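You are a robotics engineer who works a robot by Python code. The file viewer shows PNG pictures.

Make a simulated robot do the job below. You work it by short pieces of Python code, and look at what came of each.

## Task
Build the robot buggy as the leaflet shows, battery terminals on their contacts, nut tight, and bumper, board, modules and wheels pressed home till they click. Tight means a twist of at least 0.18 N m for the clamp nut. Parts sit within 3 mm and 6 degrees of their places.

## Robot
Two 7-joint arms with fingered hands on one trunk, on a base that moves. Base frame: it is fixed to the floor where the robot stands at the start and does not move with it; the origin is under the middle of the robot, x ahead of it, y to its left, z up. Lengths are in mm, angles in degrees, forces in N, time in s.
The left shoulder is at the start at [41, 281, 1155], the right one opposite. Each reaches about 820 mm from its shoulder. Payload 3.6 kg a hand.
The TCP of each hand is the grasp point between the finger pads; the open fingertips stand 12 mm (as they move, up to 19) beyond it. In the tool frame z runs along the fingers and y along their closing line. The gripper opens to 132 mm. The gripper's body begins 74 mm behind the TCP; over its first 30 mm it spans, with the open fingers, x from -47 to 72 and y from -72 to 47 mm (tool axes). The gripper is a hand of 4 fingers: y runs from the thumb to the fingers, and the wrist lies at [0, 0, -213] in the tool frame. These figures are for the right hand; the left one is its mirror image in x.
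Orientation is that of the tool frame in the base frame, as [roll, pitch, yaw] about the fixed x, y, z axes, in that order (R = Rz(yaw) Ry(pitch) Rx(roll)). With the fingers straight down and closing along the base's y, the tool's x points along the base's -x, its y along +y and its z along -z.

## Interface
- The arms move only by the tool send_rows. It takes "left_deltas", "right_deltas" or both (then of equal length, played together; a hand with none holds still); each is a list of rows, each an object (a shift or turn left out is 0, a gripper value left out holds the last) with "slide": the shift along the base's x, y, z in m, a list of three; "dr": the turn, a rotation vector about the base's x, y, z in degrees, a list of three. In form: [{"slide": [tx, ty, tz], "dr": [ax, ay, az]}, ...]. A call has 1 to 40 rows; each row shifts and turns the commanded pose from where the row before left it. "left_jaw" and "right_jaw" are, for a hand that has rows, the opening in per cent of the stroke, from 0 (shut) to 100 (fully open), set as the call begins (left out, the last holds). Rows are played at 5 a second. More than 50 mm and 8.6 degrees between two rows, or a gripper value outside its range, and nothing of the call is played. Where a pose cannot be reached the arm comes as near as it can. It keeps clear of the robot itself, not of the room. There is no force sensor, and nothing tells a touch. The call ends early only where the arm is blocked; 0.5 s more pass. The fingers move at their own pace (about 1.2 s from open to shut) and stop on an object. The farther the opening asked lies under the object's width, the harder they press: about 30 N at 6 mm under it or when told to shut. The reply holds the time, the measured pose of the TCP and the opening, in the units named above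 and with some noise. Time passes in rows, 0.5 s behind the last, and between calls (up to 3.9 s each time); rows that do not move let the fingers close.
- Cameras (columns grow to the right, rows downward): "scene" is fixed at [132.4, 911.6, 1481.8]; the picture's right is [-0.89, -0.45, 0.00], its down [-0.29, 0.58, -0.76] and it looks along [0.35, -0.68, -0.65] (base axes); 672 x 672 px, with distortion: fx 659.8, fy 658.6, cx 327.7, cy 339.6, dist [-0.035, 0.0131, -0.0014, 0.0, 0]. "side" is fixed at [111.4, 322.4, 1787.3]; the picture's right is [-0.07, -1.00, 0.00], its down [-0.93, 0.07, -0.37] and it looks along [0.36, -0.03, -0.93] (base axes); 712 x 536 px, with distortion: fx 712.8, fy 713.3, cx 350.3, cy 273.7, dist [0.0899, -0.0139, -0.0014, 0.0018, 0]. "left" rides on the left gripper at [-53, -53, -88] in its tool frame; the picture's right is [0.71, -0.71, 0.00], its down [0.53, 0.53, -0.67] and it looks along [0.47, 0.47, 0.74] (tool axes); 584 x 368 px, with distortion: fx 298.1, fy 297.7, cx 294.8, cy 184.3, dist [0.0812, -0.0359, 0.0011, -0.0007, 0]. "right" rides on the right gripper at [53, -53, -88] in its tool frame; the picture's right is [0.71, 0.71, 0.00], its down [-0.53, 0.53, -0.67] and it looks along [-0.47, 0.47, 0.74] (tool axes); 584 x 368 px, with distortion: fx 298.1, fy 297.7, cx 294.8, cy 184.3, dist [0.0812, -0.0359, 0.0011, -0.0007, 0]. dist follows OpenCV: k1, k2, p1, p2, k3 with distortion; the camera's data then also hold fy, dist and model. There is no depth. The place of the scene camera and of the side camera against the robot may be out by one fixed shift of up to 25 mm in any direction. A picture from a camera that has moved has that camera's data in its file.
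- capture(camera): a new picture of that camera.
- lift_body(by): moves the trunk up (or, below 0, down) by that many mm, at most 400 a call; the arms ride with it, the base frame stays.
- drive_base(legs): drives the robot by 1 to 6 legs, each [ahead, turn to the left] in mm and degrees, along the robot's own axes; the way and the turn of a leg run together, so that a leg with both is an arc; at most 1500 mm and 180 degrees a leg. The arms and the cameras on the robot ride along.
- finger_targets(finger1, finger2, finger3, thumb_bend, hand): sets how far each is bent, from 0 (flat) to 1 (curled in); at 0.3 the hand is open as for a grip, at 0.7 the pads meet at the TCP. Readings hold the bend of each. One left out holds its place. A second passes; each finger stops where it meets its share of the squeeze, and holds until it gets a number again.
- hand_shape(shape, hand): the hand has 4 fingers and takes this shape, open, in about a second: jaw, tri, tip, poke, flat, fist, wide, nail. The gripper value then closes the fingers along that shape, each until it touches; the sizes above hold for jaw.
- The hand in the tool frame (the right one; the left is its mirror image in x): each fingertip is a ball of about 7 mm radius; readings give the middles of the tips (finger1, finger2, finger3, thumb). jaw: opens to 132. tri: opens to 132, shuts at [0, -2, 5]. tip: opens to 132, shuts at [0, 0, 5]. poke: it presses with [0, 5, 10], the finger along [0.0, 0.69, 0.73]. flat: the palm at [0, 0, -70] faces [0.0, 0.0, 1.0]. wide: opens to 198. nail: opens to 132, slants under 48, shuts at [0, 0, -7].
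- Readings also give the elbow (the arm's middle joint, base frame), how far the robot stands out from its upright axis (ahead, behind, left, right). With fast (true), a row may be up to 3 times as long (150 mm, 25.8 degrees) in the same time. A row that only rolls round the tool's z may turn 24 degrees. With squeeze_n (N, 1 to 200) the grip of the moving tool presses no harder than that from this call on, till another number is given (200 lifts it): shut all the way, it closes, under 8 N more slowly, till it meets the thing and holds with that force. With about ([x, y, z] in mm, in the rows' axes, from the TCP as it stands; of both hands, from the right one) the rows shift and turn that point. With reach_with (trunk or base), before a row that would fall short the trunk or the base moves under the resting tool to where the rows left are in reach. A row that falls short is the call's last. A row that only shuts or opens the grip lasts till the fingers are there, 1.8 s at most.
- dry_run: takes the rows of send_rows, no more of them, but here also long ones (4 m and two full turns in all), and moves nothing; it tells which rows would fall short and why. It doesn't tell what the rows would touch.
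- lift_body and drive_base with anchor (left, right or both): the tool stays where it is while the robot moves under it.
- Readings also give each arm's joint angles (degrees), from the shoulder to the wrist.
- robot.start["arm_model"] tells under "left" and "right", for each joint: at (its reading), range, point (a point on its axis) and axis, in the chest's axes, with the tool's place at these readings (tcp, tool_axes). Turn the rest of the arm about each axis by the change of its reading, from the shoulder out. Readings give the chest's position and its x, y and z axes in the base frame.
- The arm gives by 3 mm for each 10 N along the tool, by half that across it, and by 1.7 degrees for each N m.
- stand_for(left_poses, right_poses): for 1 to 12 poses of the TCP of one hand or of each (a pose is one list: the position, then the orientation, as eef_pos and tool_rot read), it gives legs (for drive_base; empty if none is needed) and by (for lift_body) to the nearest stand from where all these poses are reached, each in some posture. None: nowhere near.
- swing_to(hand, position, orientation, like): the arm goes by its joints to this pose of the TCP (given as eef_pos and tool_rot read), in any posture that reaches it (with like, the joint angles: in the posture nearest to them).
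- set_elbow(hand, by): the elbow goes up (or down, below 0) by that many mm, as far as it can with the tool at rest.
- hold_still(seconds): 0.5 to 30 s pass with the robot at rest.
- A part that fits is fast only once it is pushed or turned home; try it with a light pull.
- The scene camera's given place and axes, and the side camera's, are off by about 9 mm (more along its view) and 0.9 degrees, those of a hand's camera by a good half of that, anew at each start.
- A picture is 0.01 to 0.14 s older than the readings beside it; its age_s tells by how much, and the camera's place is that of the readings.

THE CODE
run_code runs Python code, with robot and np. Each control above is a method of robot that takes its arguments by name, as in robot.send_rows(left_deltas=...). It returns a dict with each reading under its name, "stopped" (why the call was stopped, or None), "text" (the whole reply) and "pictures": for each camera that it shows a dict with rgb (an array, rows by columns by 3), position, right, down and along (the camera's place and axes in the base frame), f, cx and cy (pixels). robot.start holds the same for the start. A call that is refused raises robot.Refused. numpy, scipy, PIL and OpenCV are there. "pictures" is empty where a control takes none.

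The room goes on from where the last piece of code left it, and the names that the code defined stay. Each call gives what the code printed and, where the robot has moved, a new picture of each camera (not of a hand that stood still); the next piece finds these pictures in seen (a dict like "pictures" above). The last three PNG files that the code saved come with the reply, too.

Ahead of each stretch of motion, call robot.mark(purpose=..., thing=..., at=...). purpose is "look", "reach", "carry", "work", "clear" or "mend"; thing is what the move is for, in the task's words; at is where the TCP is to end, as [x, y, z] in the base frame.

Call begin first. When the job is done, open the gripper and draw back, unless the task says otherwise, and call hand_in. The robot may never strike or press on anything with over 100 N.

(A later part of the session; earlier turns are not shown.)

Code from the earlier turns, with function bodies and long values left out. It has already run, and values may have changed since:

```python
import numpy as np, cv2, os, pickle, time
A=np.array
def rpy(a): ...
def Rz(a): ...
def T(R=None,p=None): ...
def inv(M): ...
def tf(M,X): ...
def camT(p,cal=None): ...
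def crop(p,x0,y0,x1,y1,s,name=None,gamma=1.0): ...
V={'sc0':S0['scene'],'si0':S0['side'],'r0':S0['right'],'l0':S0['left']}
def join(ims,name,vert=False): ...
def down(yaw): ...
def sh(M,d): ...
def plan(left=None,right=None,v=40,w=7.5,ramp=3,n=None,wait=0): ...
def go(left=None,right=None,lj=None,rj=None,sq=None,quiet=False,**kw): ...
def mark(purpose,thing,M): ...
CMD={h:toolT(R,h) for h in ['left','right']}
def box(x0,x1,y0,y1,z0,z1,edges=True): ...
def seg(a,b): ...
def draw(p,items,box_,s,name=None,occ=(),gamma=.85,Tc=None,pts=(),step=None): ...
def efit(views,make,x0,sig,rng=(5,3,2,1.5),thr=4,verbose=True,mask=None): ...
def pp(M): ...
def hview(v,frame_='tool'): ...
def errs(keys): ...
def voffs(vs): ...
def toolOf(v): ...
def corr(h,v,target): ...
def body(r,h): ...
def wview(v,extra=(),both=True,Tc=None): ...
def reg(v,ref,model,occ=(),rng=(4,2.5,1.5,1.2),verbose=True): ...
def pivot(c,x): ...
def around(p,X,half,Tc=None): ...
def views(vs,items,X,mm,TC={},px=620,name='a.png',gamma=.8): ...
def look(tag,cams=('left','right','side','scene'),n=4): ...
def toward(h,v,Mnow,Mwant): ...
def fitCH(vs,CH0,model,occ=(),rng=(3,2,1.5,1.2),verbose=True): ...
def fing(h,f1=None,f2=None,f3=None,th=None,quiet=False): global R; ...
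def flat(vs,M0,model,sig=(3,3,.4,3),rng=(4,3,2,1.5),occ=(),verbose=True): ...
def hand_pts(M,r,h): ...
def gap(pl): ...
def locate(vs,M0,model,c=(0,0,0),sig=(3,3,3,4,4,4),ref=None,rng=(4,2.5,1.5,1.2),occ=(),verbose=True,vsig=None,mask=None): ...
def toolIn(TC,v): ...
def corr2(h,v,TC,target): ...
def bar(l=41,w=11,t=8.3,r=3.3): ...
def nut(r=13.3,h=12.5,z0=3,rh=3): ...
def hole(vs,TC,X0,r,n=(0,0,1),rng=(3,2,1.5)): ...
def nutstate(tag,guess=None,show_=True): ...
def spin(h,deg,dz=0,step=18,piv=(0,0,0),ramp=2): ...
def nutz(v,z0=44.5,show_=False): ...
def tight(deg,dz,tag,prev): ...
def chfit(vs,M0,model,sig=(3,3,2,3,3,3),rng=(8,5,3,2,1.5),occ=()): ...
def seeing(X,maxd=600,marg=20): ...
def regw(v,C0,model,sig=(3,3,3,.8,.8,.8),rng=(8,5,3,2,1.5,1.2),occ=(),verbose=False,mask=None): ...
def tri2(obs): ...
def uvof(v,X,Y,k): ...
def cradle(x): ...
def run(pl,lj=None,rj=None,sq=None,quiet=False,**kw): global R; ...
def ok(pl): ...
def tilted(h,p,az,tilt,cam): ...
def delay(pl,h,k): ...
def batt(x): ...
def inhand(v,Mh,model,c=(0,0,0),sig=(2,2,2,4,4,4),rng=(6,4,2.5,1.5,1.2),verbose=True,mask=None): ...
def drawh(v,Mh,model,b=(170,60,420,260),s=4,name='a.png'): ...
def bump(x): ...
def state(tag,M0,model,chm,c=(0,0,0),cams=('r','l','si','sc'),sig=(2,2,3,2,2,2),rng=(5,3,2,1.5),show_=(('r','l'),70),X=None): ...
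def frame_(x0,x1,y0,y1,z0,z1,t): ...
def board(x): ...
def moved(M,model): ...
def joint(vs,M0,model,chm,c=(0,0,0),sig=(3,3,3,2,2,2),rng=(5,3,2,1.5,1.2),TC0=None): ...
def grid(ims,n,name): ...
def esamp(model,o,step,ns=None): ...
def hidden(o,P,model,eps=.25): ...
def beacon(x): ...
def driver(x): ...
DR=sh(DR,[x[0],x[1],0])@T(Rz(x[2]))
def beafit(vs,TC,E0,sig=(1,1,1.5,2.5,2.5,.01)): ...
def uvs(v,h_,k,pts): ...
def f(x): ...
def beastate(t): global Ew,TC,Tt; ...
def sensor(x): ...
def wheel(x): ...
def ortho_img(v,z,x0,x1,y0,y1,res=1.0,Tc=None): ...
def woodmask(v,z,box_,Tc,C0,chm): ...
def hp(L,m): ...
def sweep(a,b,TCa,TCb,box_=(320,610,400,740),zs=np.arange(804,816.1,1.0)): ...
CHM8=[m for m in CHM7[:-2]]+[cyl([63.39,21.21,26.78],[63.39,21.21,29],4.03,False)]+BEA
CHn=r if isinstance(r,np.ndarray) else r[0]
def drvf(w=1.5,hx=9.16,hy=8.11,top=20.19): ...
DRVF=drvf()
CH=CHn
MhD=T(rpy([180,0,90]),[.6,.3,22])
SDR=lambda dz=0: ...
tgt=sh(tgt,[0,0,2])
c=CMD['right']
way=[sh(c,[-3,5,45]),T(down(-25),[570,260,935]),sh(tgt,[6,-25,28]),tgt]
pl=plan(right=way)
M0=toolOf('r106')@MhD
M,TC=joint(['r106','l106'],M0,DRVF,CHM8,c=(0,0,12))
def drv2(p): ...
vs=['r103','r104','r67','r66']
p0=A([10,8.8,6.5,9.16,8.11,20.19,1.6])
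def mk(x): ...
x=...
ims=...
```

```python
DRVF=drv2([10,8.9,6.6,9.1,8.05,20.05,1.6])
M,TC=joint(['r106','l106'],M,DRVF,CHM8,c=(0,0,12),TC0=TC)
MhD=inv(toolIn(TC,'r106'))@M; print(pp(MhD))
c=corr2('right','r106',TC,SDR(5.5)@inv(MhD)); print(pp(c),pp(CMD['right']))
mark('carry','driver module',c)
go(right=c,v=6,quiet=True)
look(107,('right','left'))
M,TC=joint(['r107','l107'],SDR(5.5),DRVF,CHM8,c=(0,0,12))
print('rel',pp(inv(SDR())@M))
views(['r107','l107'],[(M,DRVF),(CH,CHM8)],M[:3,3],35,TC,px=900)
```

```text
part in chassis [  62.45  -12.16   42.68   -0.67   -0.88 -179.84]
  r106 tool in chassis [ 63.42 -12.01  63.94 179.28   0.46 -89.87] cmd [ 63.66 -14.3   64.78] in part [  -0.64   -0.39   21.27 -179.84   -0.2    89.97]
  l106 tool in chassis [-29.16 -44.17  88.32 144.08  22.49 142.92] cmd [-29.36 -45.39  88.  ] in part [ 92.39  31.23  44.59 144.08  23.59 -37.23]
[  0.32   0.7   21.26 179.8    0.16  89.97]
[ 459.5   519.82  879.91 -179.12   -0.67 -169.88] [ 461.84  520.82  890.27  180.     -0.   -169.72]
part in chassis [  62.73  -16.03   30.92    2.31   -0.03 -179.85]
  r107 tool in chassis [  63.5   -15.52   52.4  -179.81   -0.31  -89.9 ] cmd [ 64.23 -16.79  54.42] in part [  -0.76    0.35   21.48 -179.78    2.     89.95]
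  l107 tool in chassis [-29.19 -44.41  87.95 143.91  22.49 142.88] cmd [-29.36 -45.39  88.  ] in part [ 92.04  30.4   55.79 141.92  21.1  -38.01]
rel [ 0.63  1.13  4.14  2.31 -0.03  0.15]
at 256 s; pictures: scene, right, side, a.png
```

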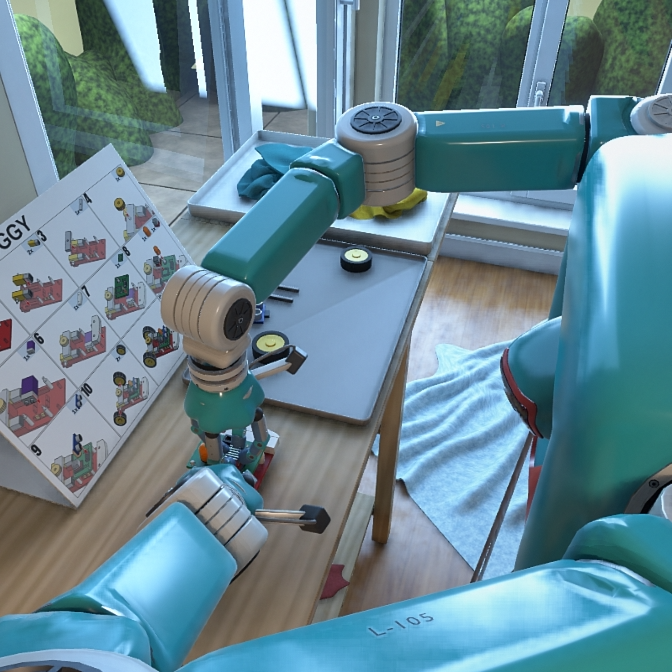

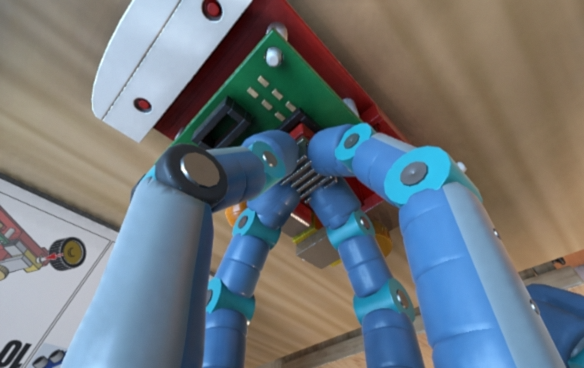

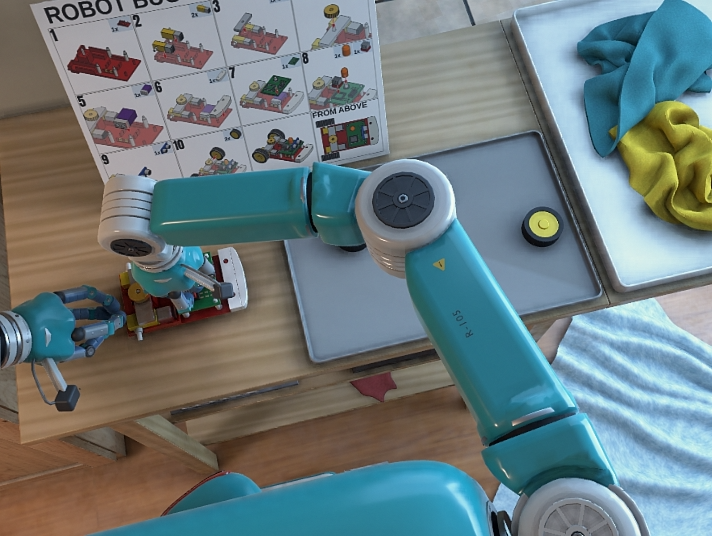

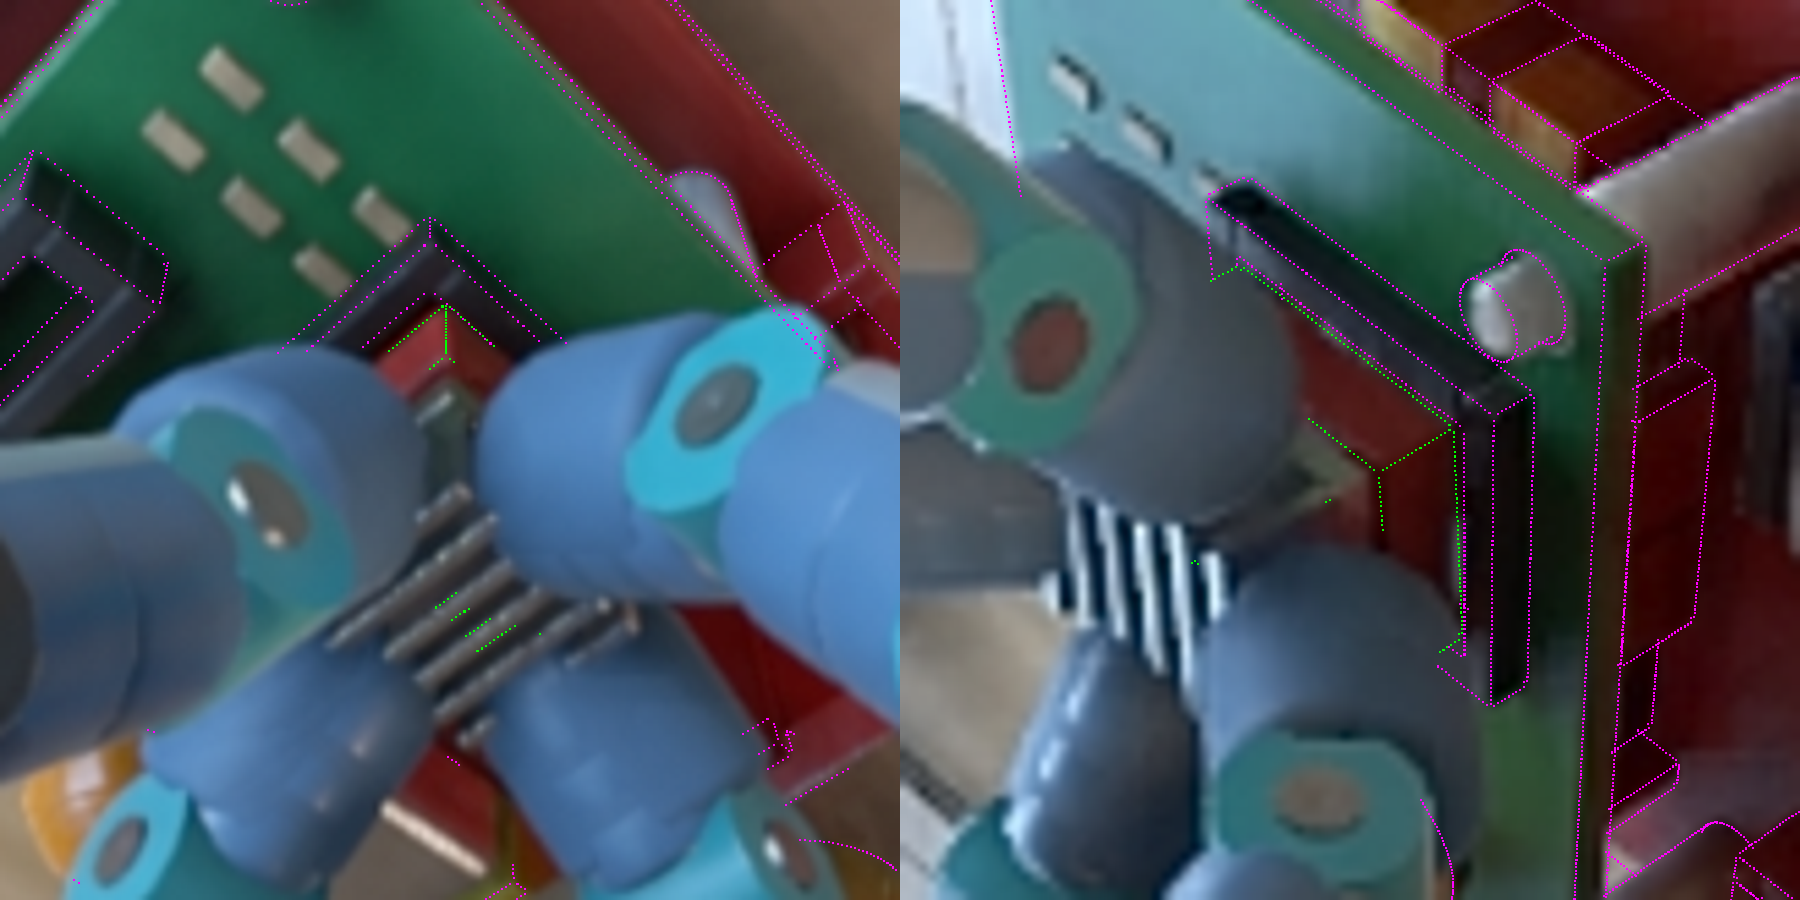

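```python
c=CMD['right']; d=CH[:3,:3]@A([.6,1.0,0])
go(right=[sh(c,d+[0,0,-.3]),sh(c,d+[0,0,-4.5])],v=2,ramp=1)
look(108,('right','left'))
M,TC=joint(['r108','l108'],SDR(1),DRVF,CHM8,c=(0,0,12))
print('rel',pp(inv(SDR())@M))
views(['r108','l108'],[(M,DRVF),(CH,CHM8)],M[:3,3],35,TC,px=900)
```

```text
right pos [461.2 520.8 874.7] err [ 0.61  1.4  -0.71] [-0.08 -0.18 -0.12] open 11.1 jaw q [ 89.  12. -82.  71.  89. -81. -15.]
   tips [[11.9, -0.7, 4.7], [-0.5, 13.0, 4.9], [-10.1, -0.2, 4.0], [-0.4, -12.2, 4.6]] bend [0.67, 0.67, 0.69, 0.66]
t 257.2 stopped None chest z 1149.5
part in chassis [ 63.65 -15.57  27.57   0.38  -0.45 178.99]
  r108 tool in chassis [  64.03  -14.29   48.27 -179.91   -0.32  -90.11] cmd [ 64.83 -15.79  49.92] in part [  -0.2    -1.15   20.72 -179.45    0.05   90.9 ]
  l108 tool in chassis [-29.3  -44.61  88.13 143.92  22.45 142.78] cmd [-29.36 -45.39  88.  ] in part [ 92.9   31.07  59.63 143.3   22.59 -36.44]
rel [-0.29  0.67  0.79  0.38 -0.45 -1.01]
at 257 s; pictures: scene, right, side, a.png
```

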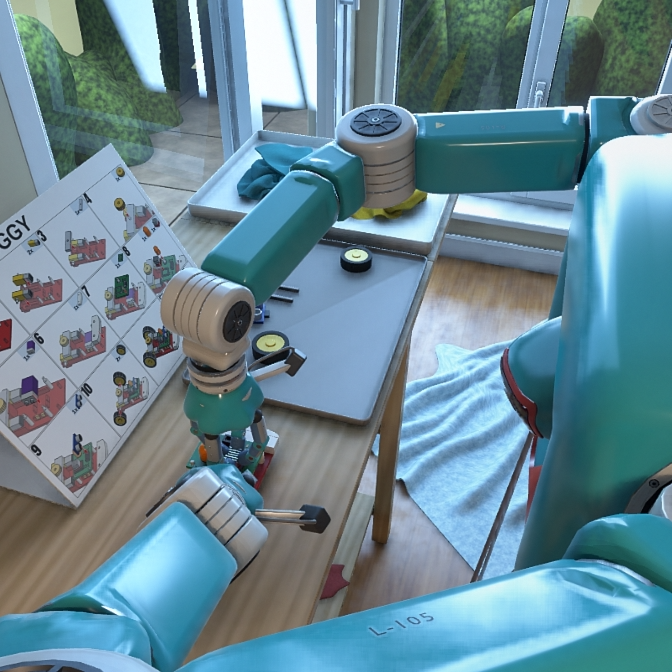

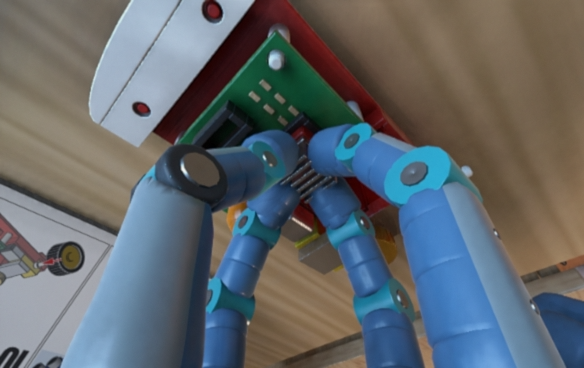

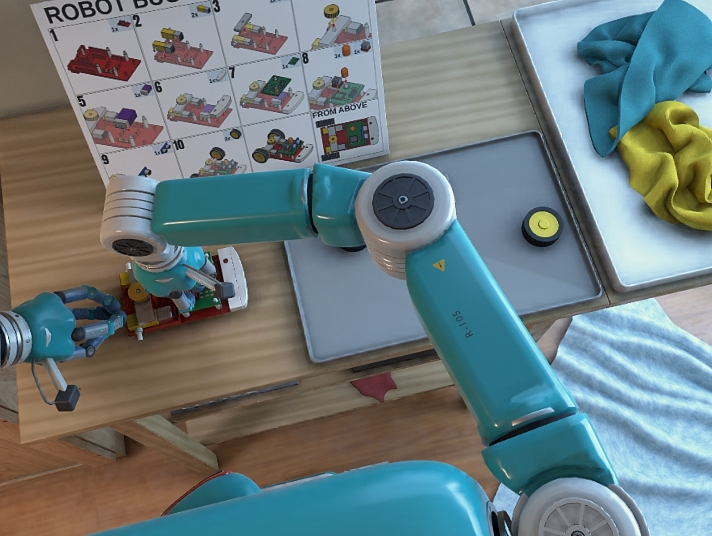

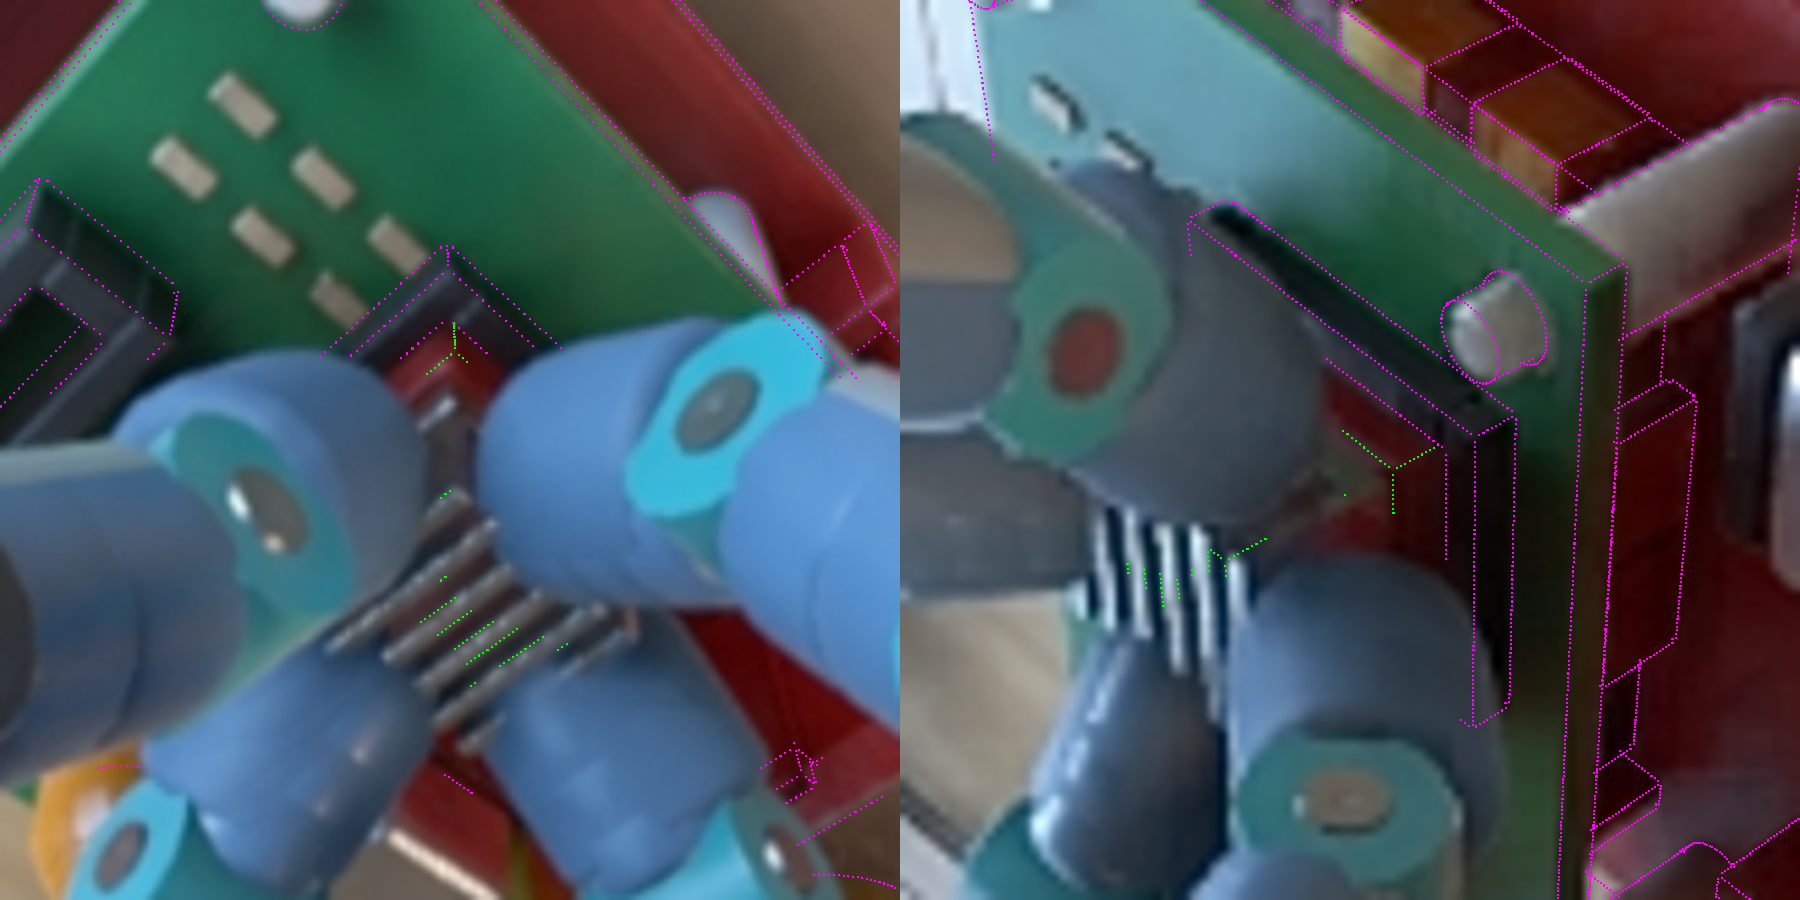

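```python
cD0=CMD['right'].copy()
mark('work','driver module',sh(cD0,[0,0,-6]))
go(right=sh(cD0,[0,0,-6]),v=1.8,ramp=1)
look(109,('right','left'))
M,TC=joint(['r109','l109'],SDR(0),DRVF,CHM8,c=(0,0,12))
print('rel',pp(inv(SDR())@M))
join([crop(V[v],170,10,300,130,7,gamma=.6) for v in('l108','l109')],'b.png')
views(['r109','l109'],[(M,DRVF),(CH,CHM8)],M[:3,3],35,TC,px=900)
```

```text
right pos [460.9 521.1 875.7] err [0.31 1.7  6.29] [ 0.05 -0.36 -0.22] open 11.2 jaw q [ 89.  12. -82.  71.  89. -81. -15.]
   tips [[11.9, -0.7, 4.7], [-0.2, 12.5, 5.7], [-10.1, -0.2, 4.0], [-0.4, -12.2, 4.6]] bend [0.67, 0.67, 0.69, 0.66]
t 258.5 stopped None chest z 1148.9
part in chassis [ 64.77 -16.88  28.49  -0.37   1.09 179.91]
  r109 tool in chassis [ 64.01 -14.35  47.7  179.94  -0.16 -90.11] cmd [ 64.83 -15.79  43.92] in part [  0.4   -2.66  19.2  178.86  -0.53  89.98]
  l109 tool in chassis [-29.16 -45.27  88.49 143.9   22.43 142.78] cmd [-29.36 -45.39  88.  ] in part [ 92.73  28.13  61.94 144.92  21.78 -36.75]
rel [-1.41  1.98  1.71 -0.37  1.09 -0.09]
at 258 s; pictures: scene, side, b.png, a.png
```

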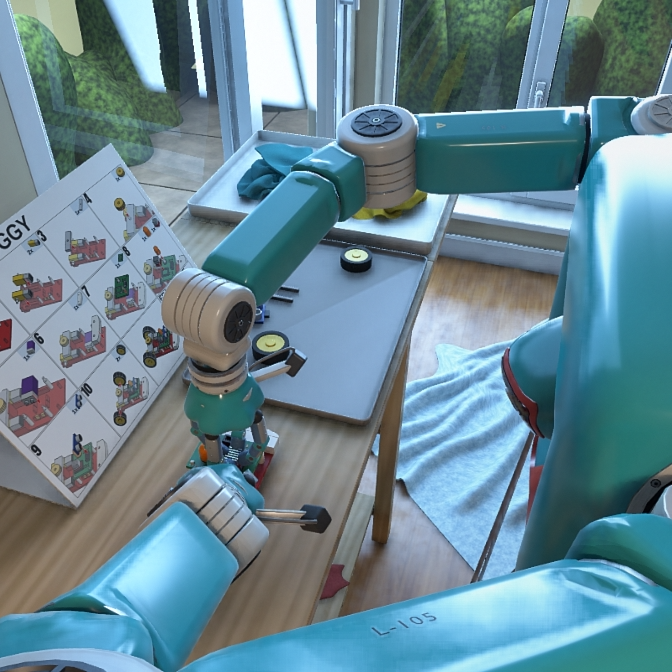

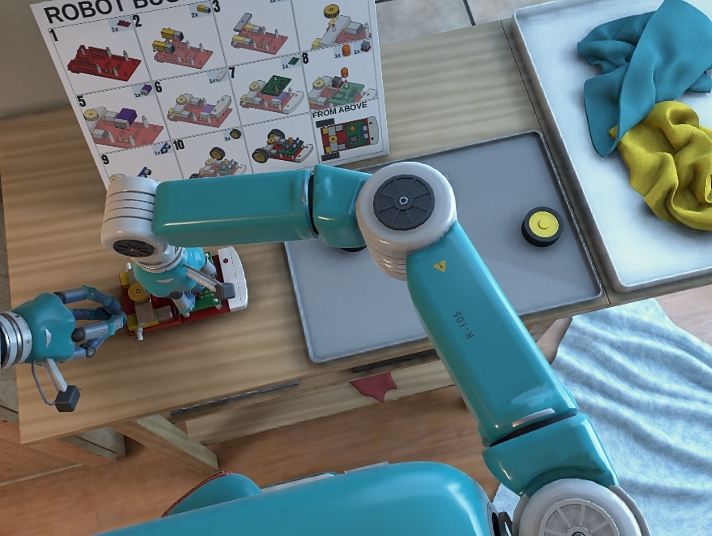

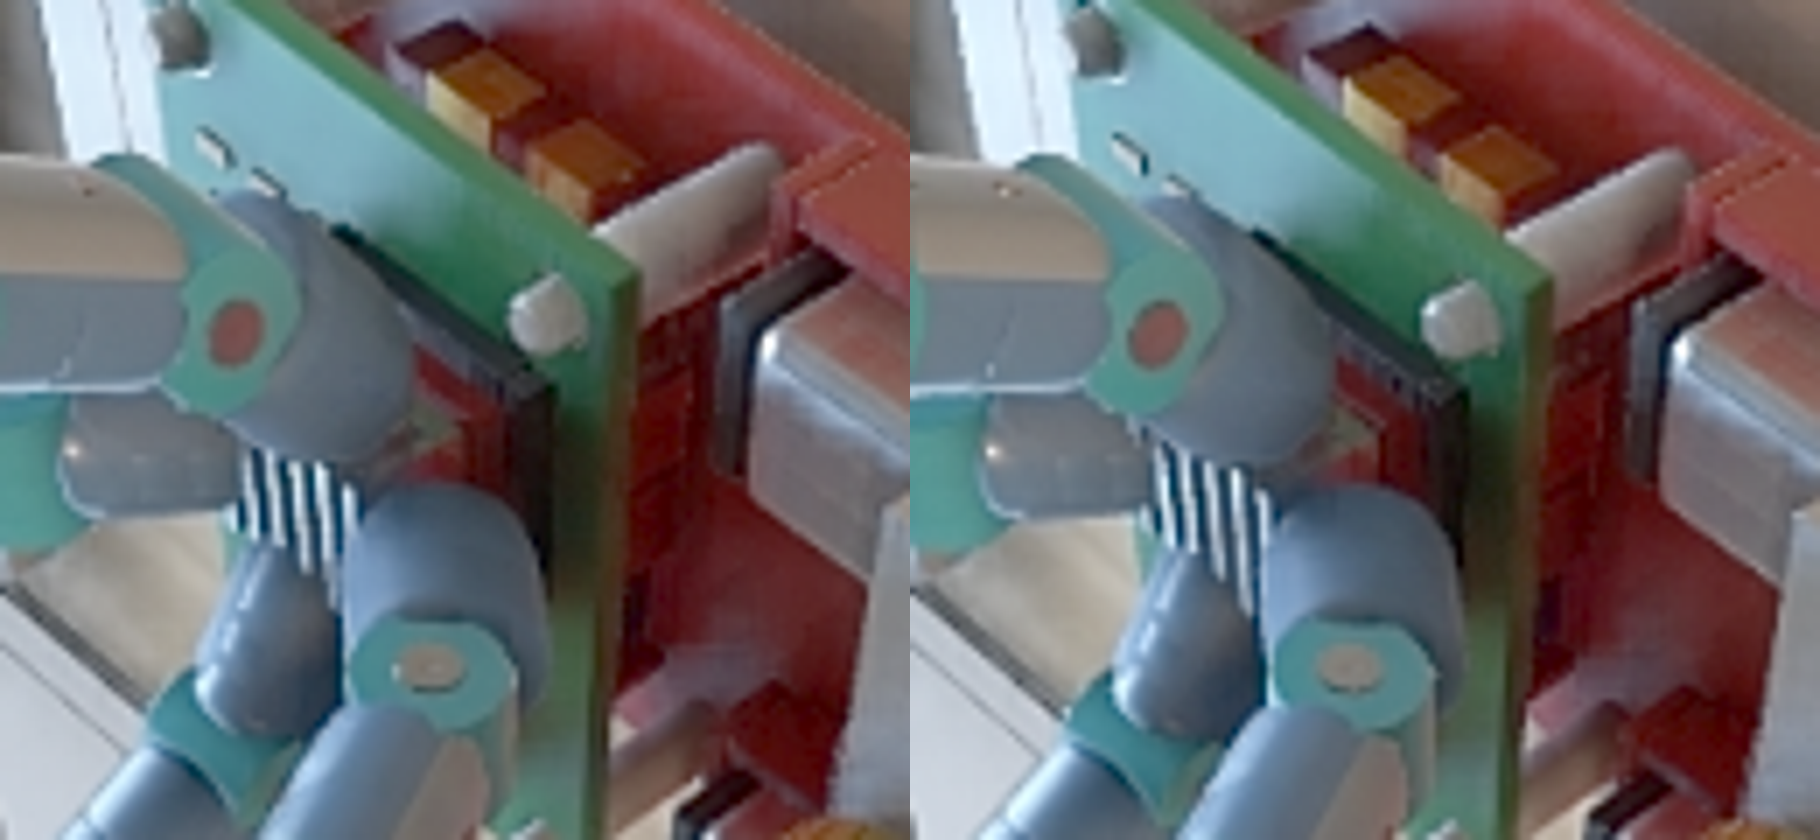

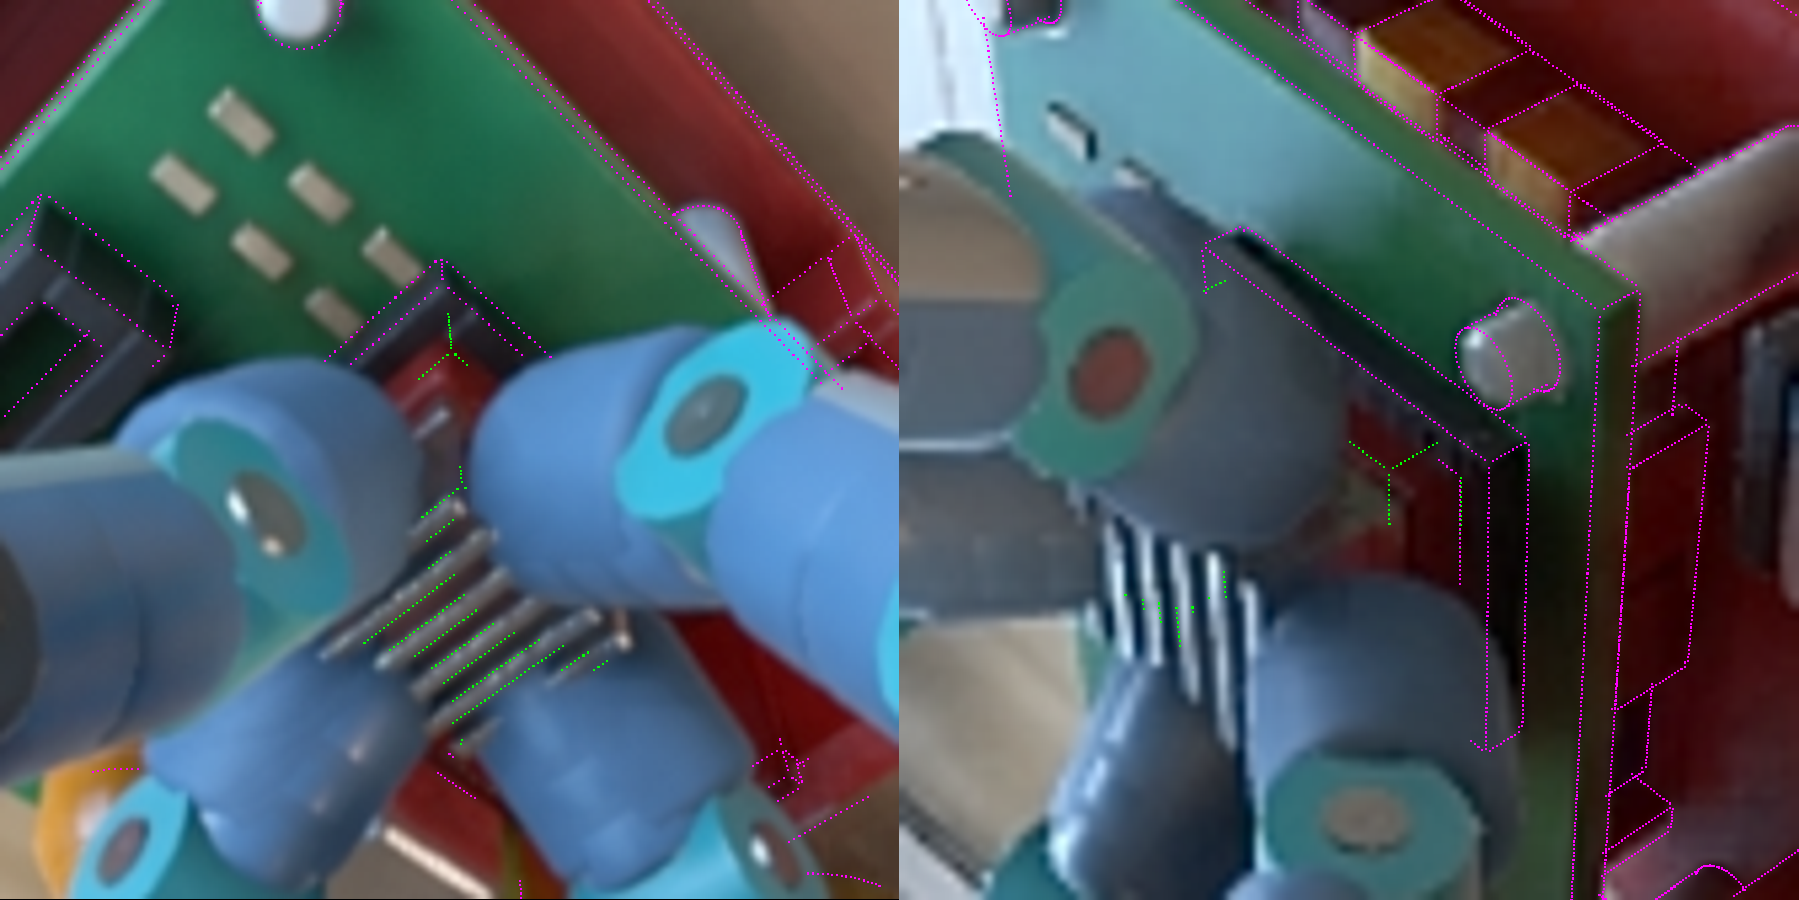

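```python
TC9=TC
ims=[]
for v in('l109','r109'):
    X=tf(SDR(),[0,0,12]); h=int(20*298/np.linalg.norm(TC[v][:3,3]-X))
    ims.append(draw(V[v],[(SDR(),DRVF),(CH,CHM8)],around(V[v],X,h,TC[v]),450/h,Tc=TC[v],gamma=.6))
join(ims,'a.png')
```

```text
at 258 s; pictures: a.png
```

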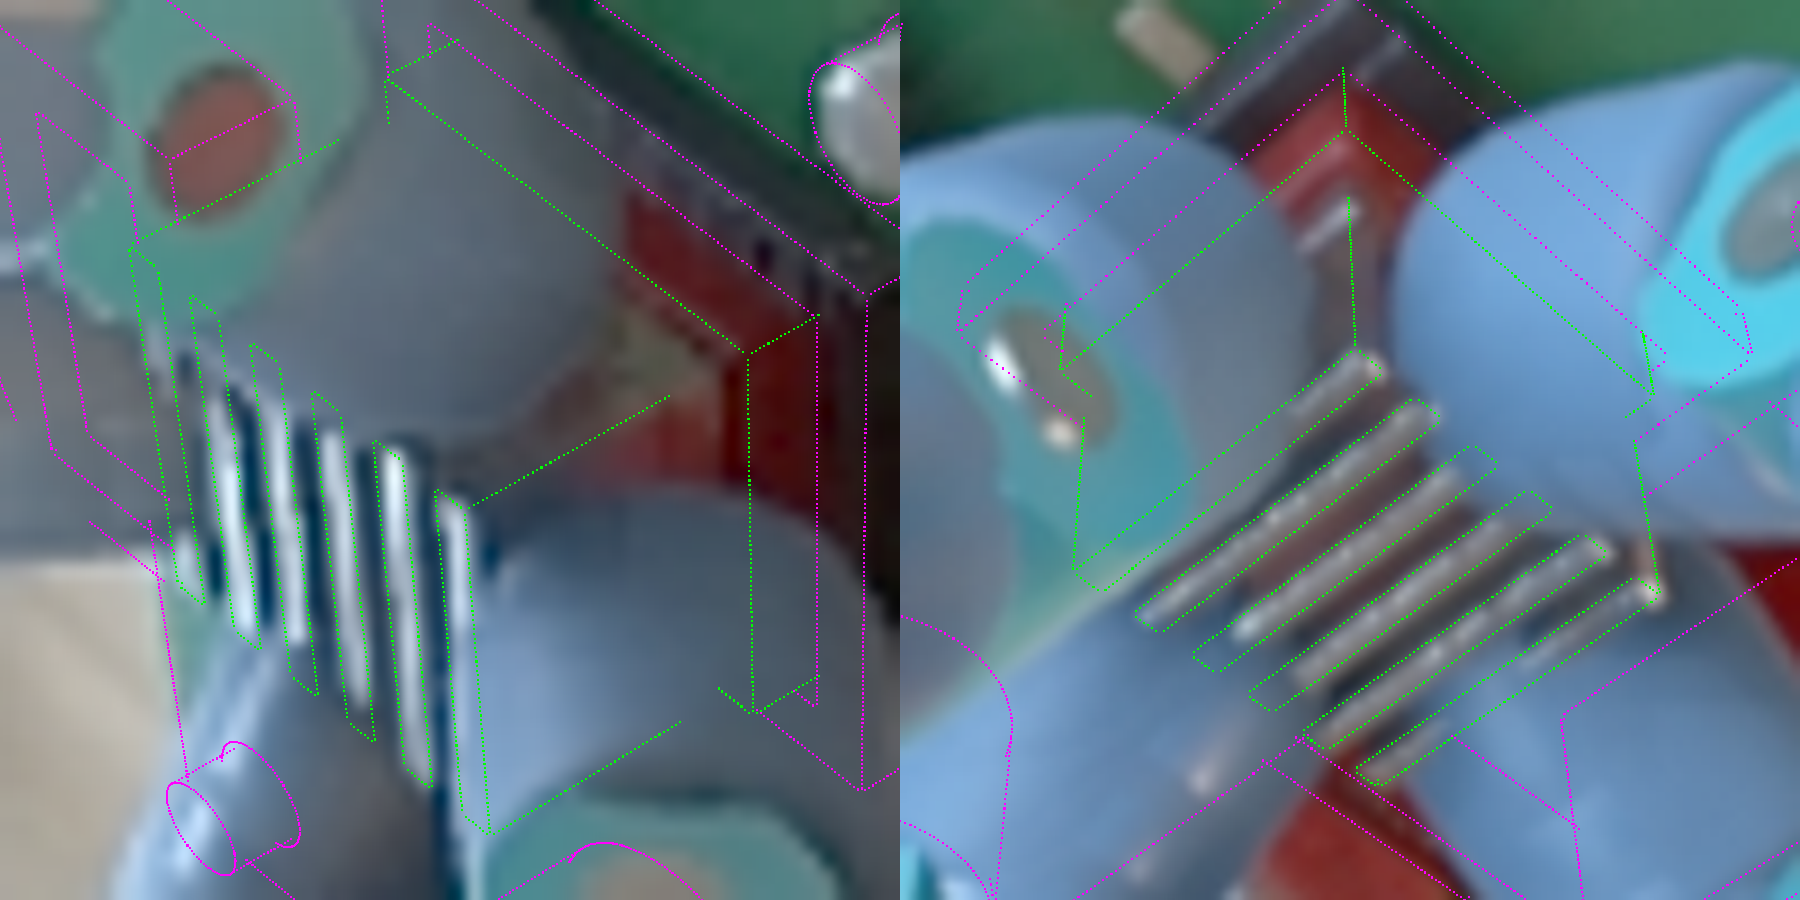

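```python
mark('work','driver module',sh(cD0,[0,0,4]))
go(right=sh(cD0,[0,0,4]),v=3,ramp=1)
look(110,('right','left'))
Cx=chfit(['l110'],CH,CHM8) ; print(type(Cx))
join([crop(V[v],170,10,300,130,7,gamma=.6) for v in('l109','l110')],'b.png')
join([crop(V[v],230,80,380,200,6,gamma=.6) for v in('r109','r110')],'a.png')
```

```text
right pos [460.7 519.6 877.8] err [ 0.11  0.2  -1.61] [ 0.03 -0.26 -0.22] open 11.1 jaw q [ 89.  12. -82.  72.  89. -81. -15.]
   tips [[11.9, -0.7, 4.7], [0.0, 13.0, 5.6], [-10.1, -0.2, 4.0], [-0.4, -12.2, 4.6]] bend [0.67, 0.66, 0.69, 0.66]
t 259.8 stopped None chest z 1148.1
fit [ 2.27 -1.2   3.24 -0.01 -1.73  0.25] | n [(1470, 1563)] med px [0.35]
<class 'numpy.ndarray'>
at 260 s; pictures: scene, right, side, b.png, a.png
```

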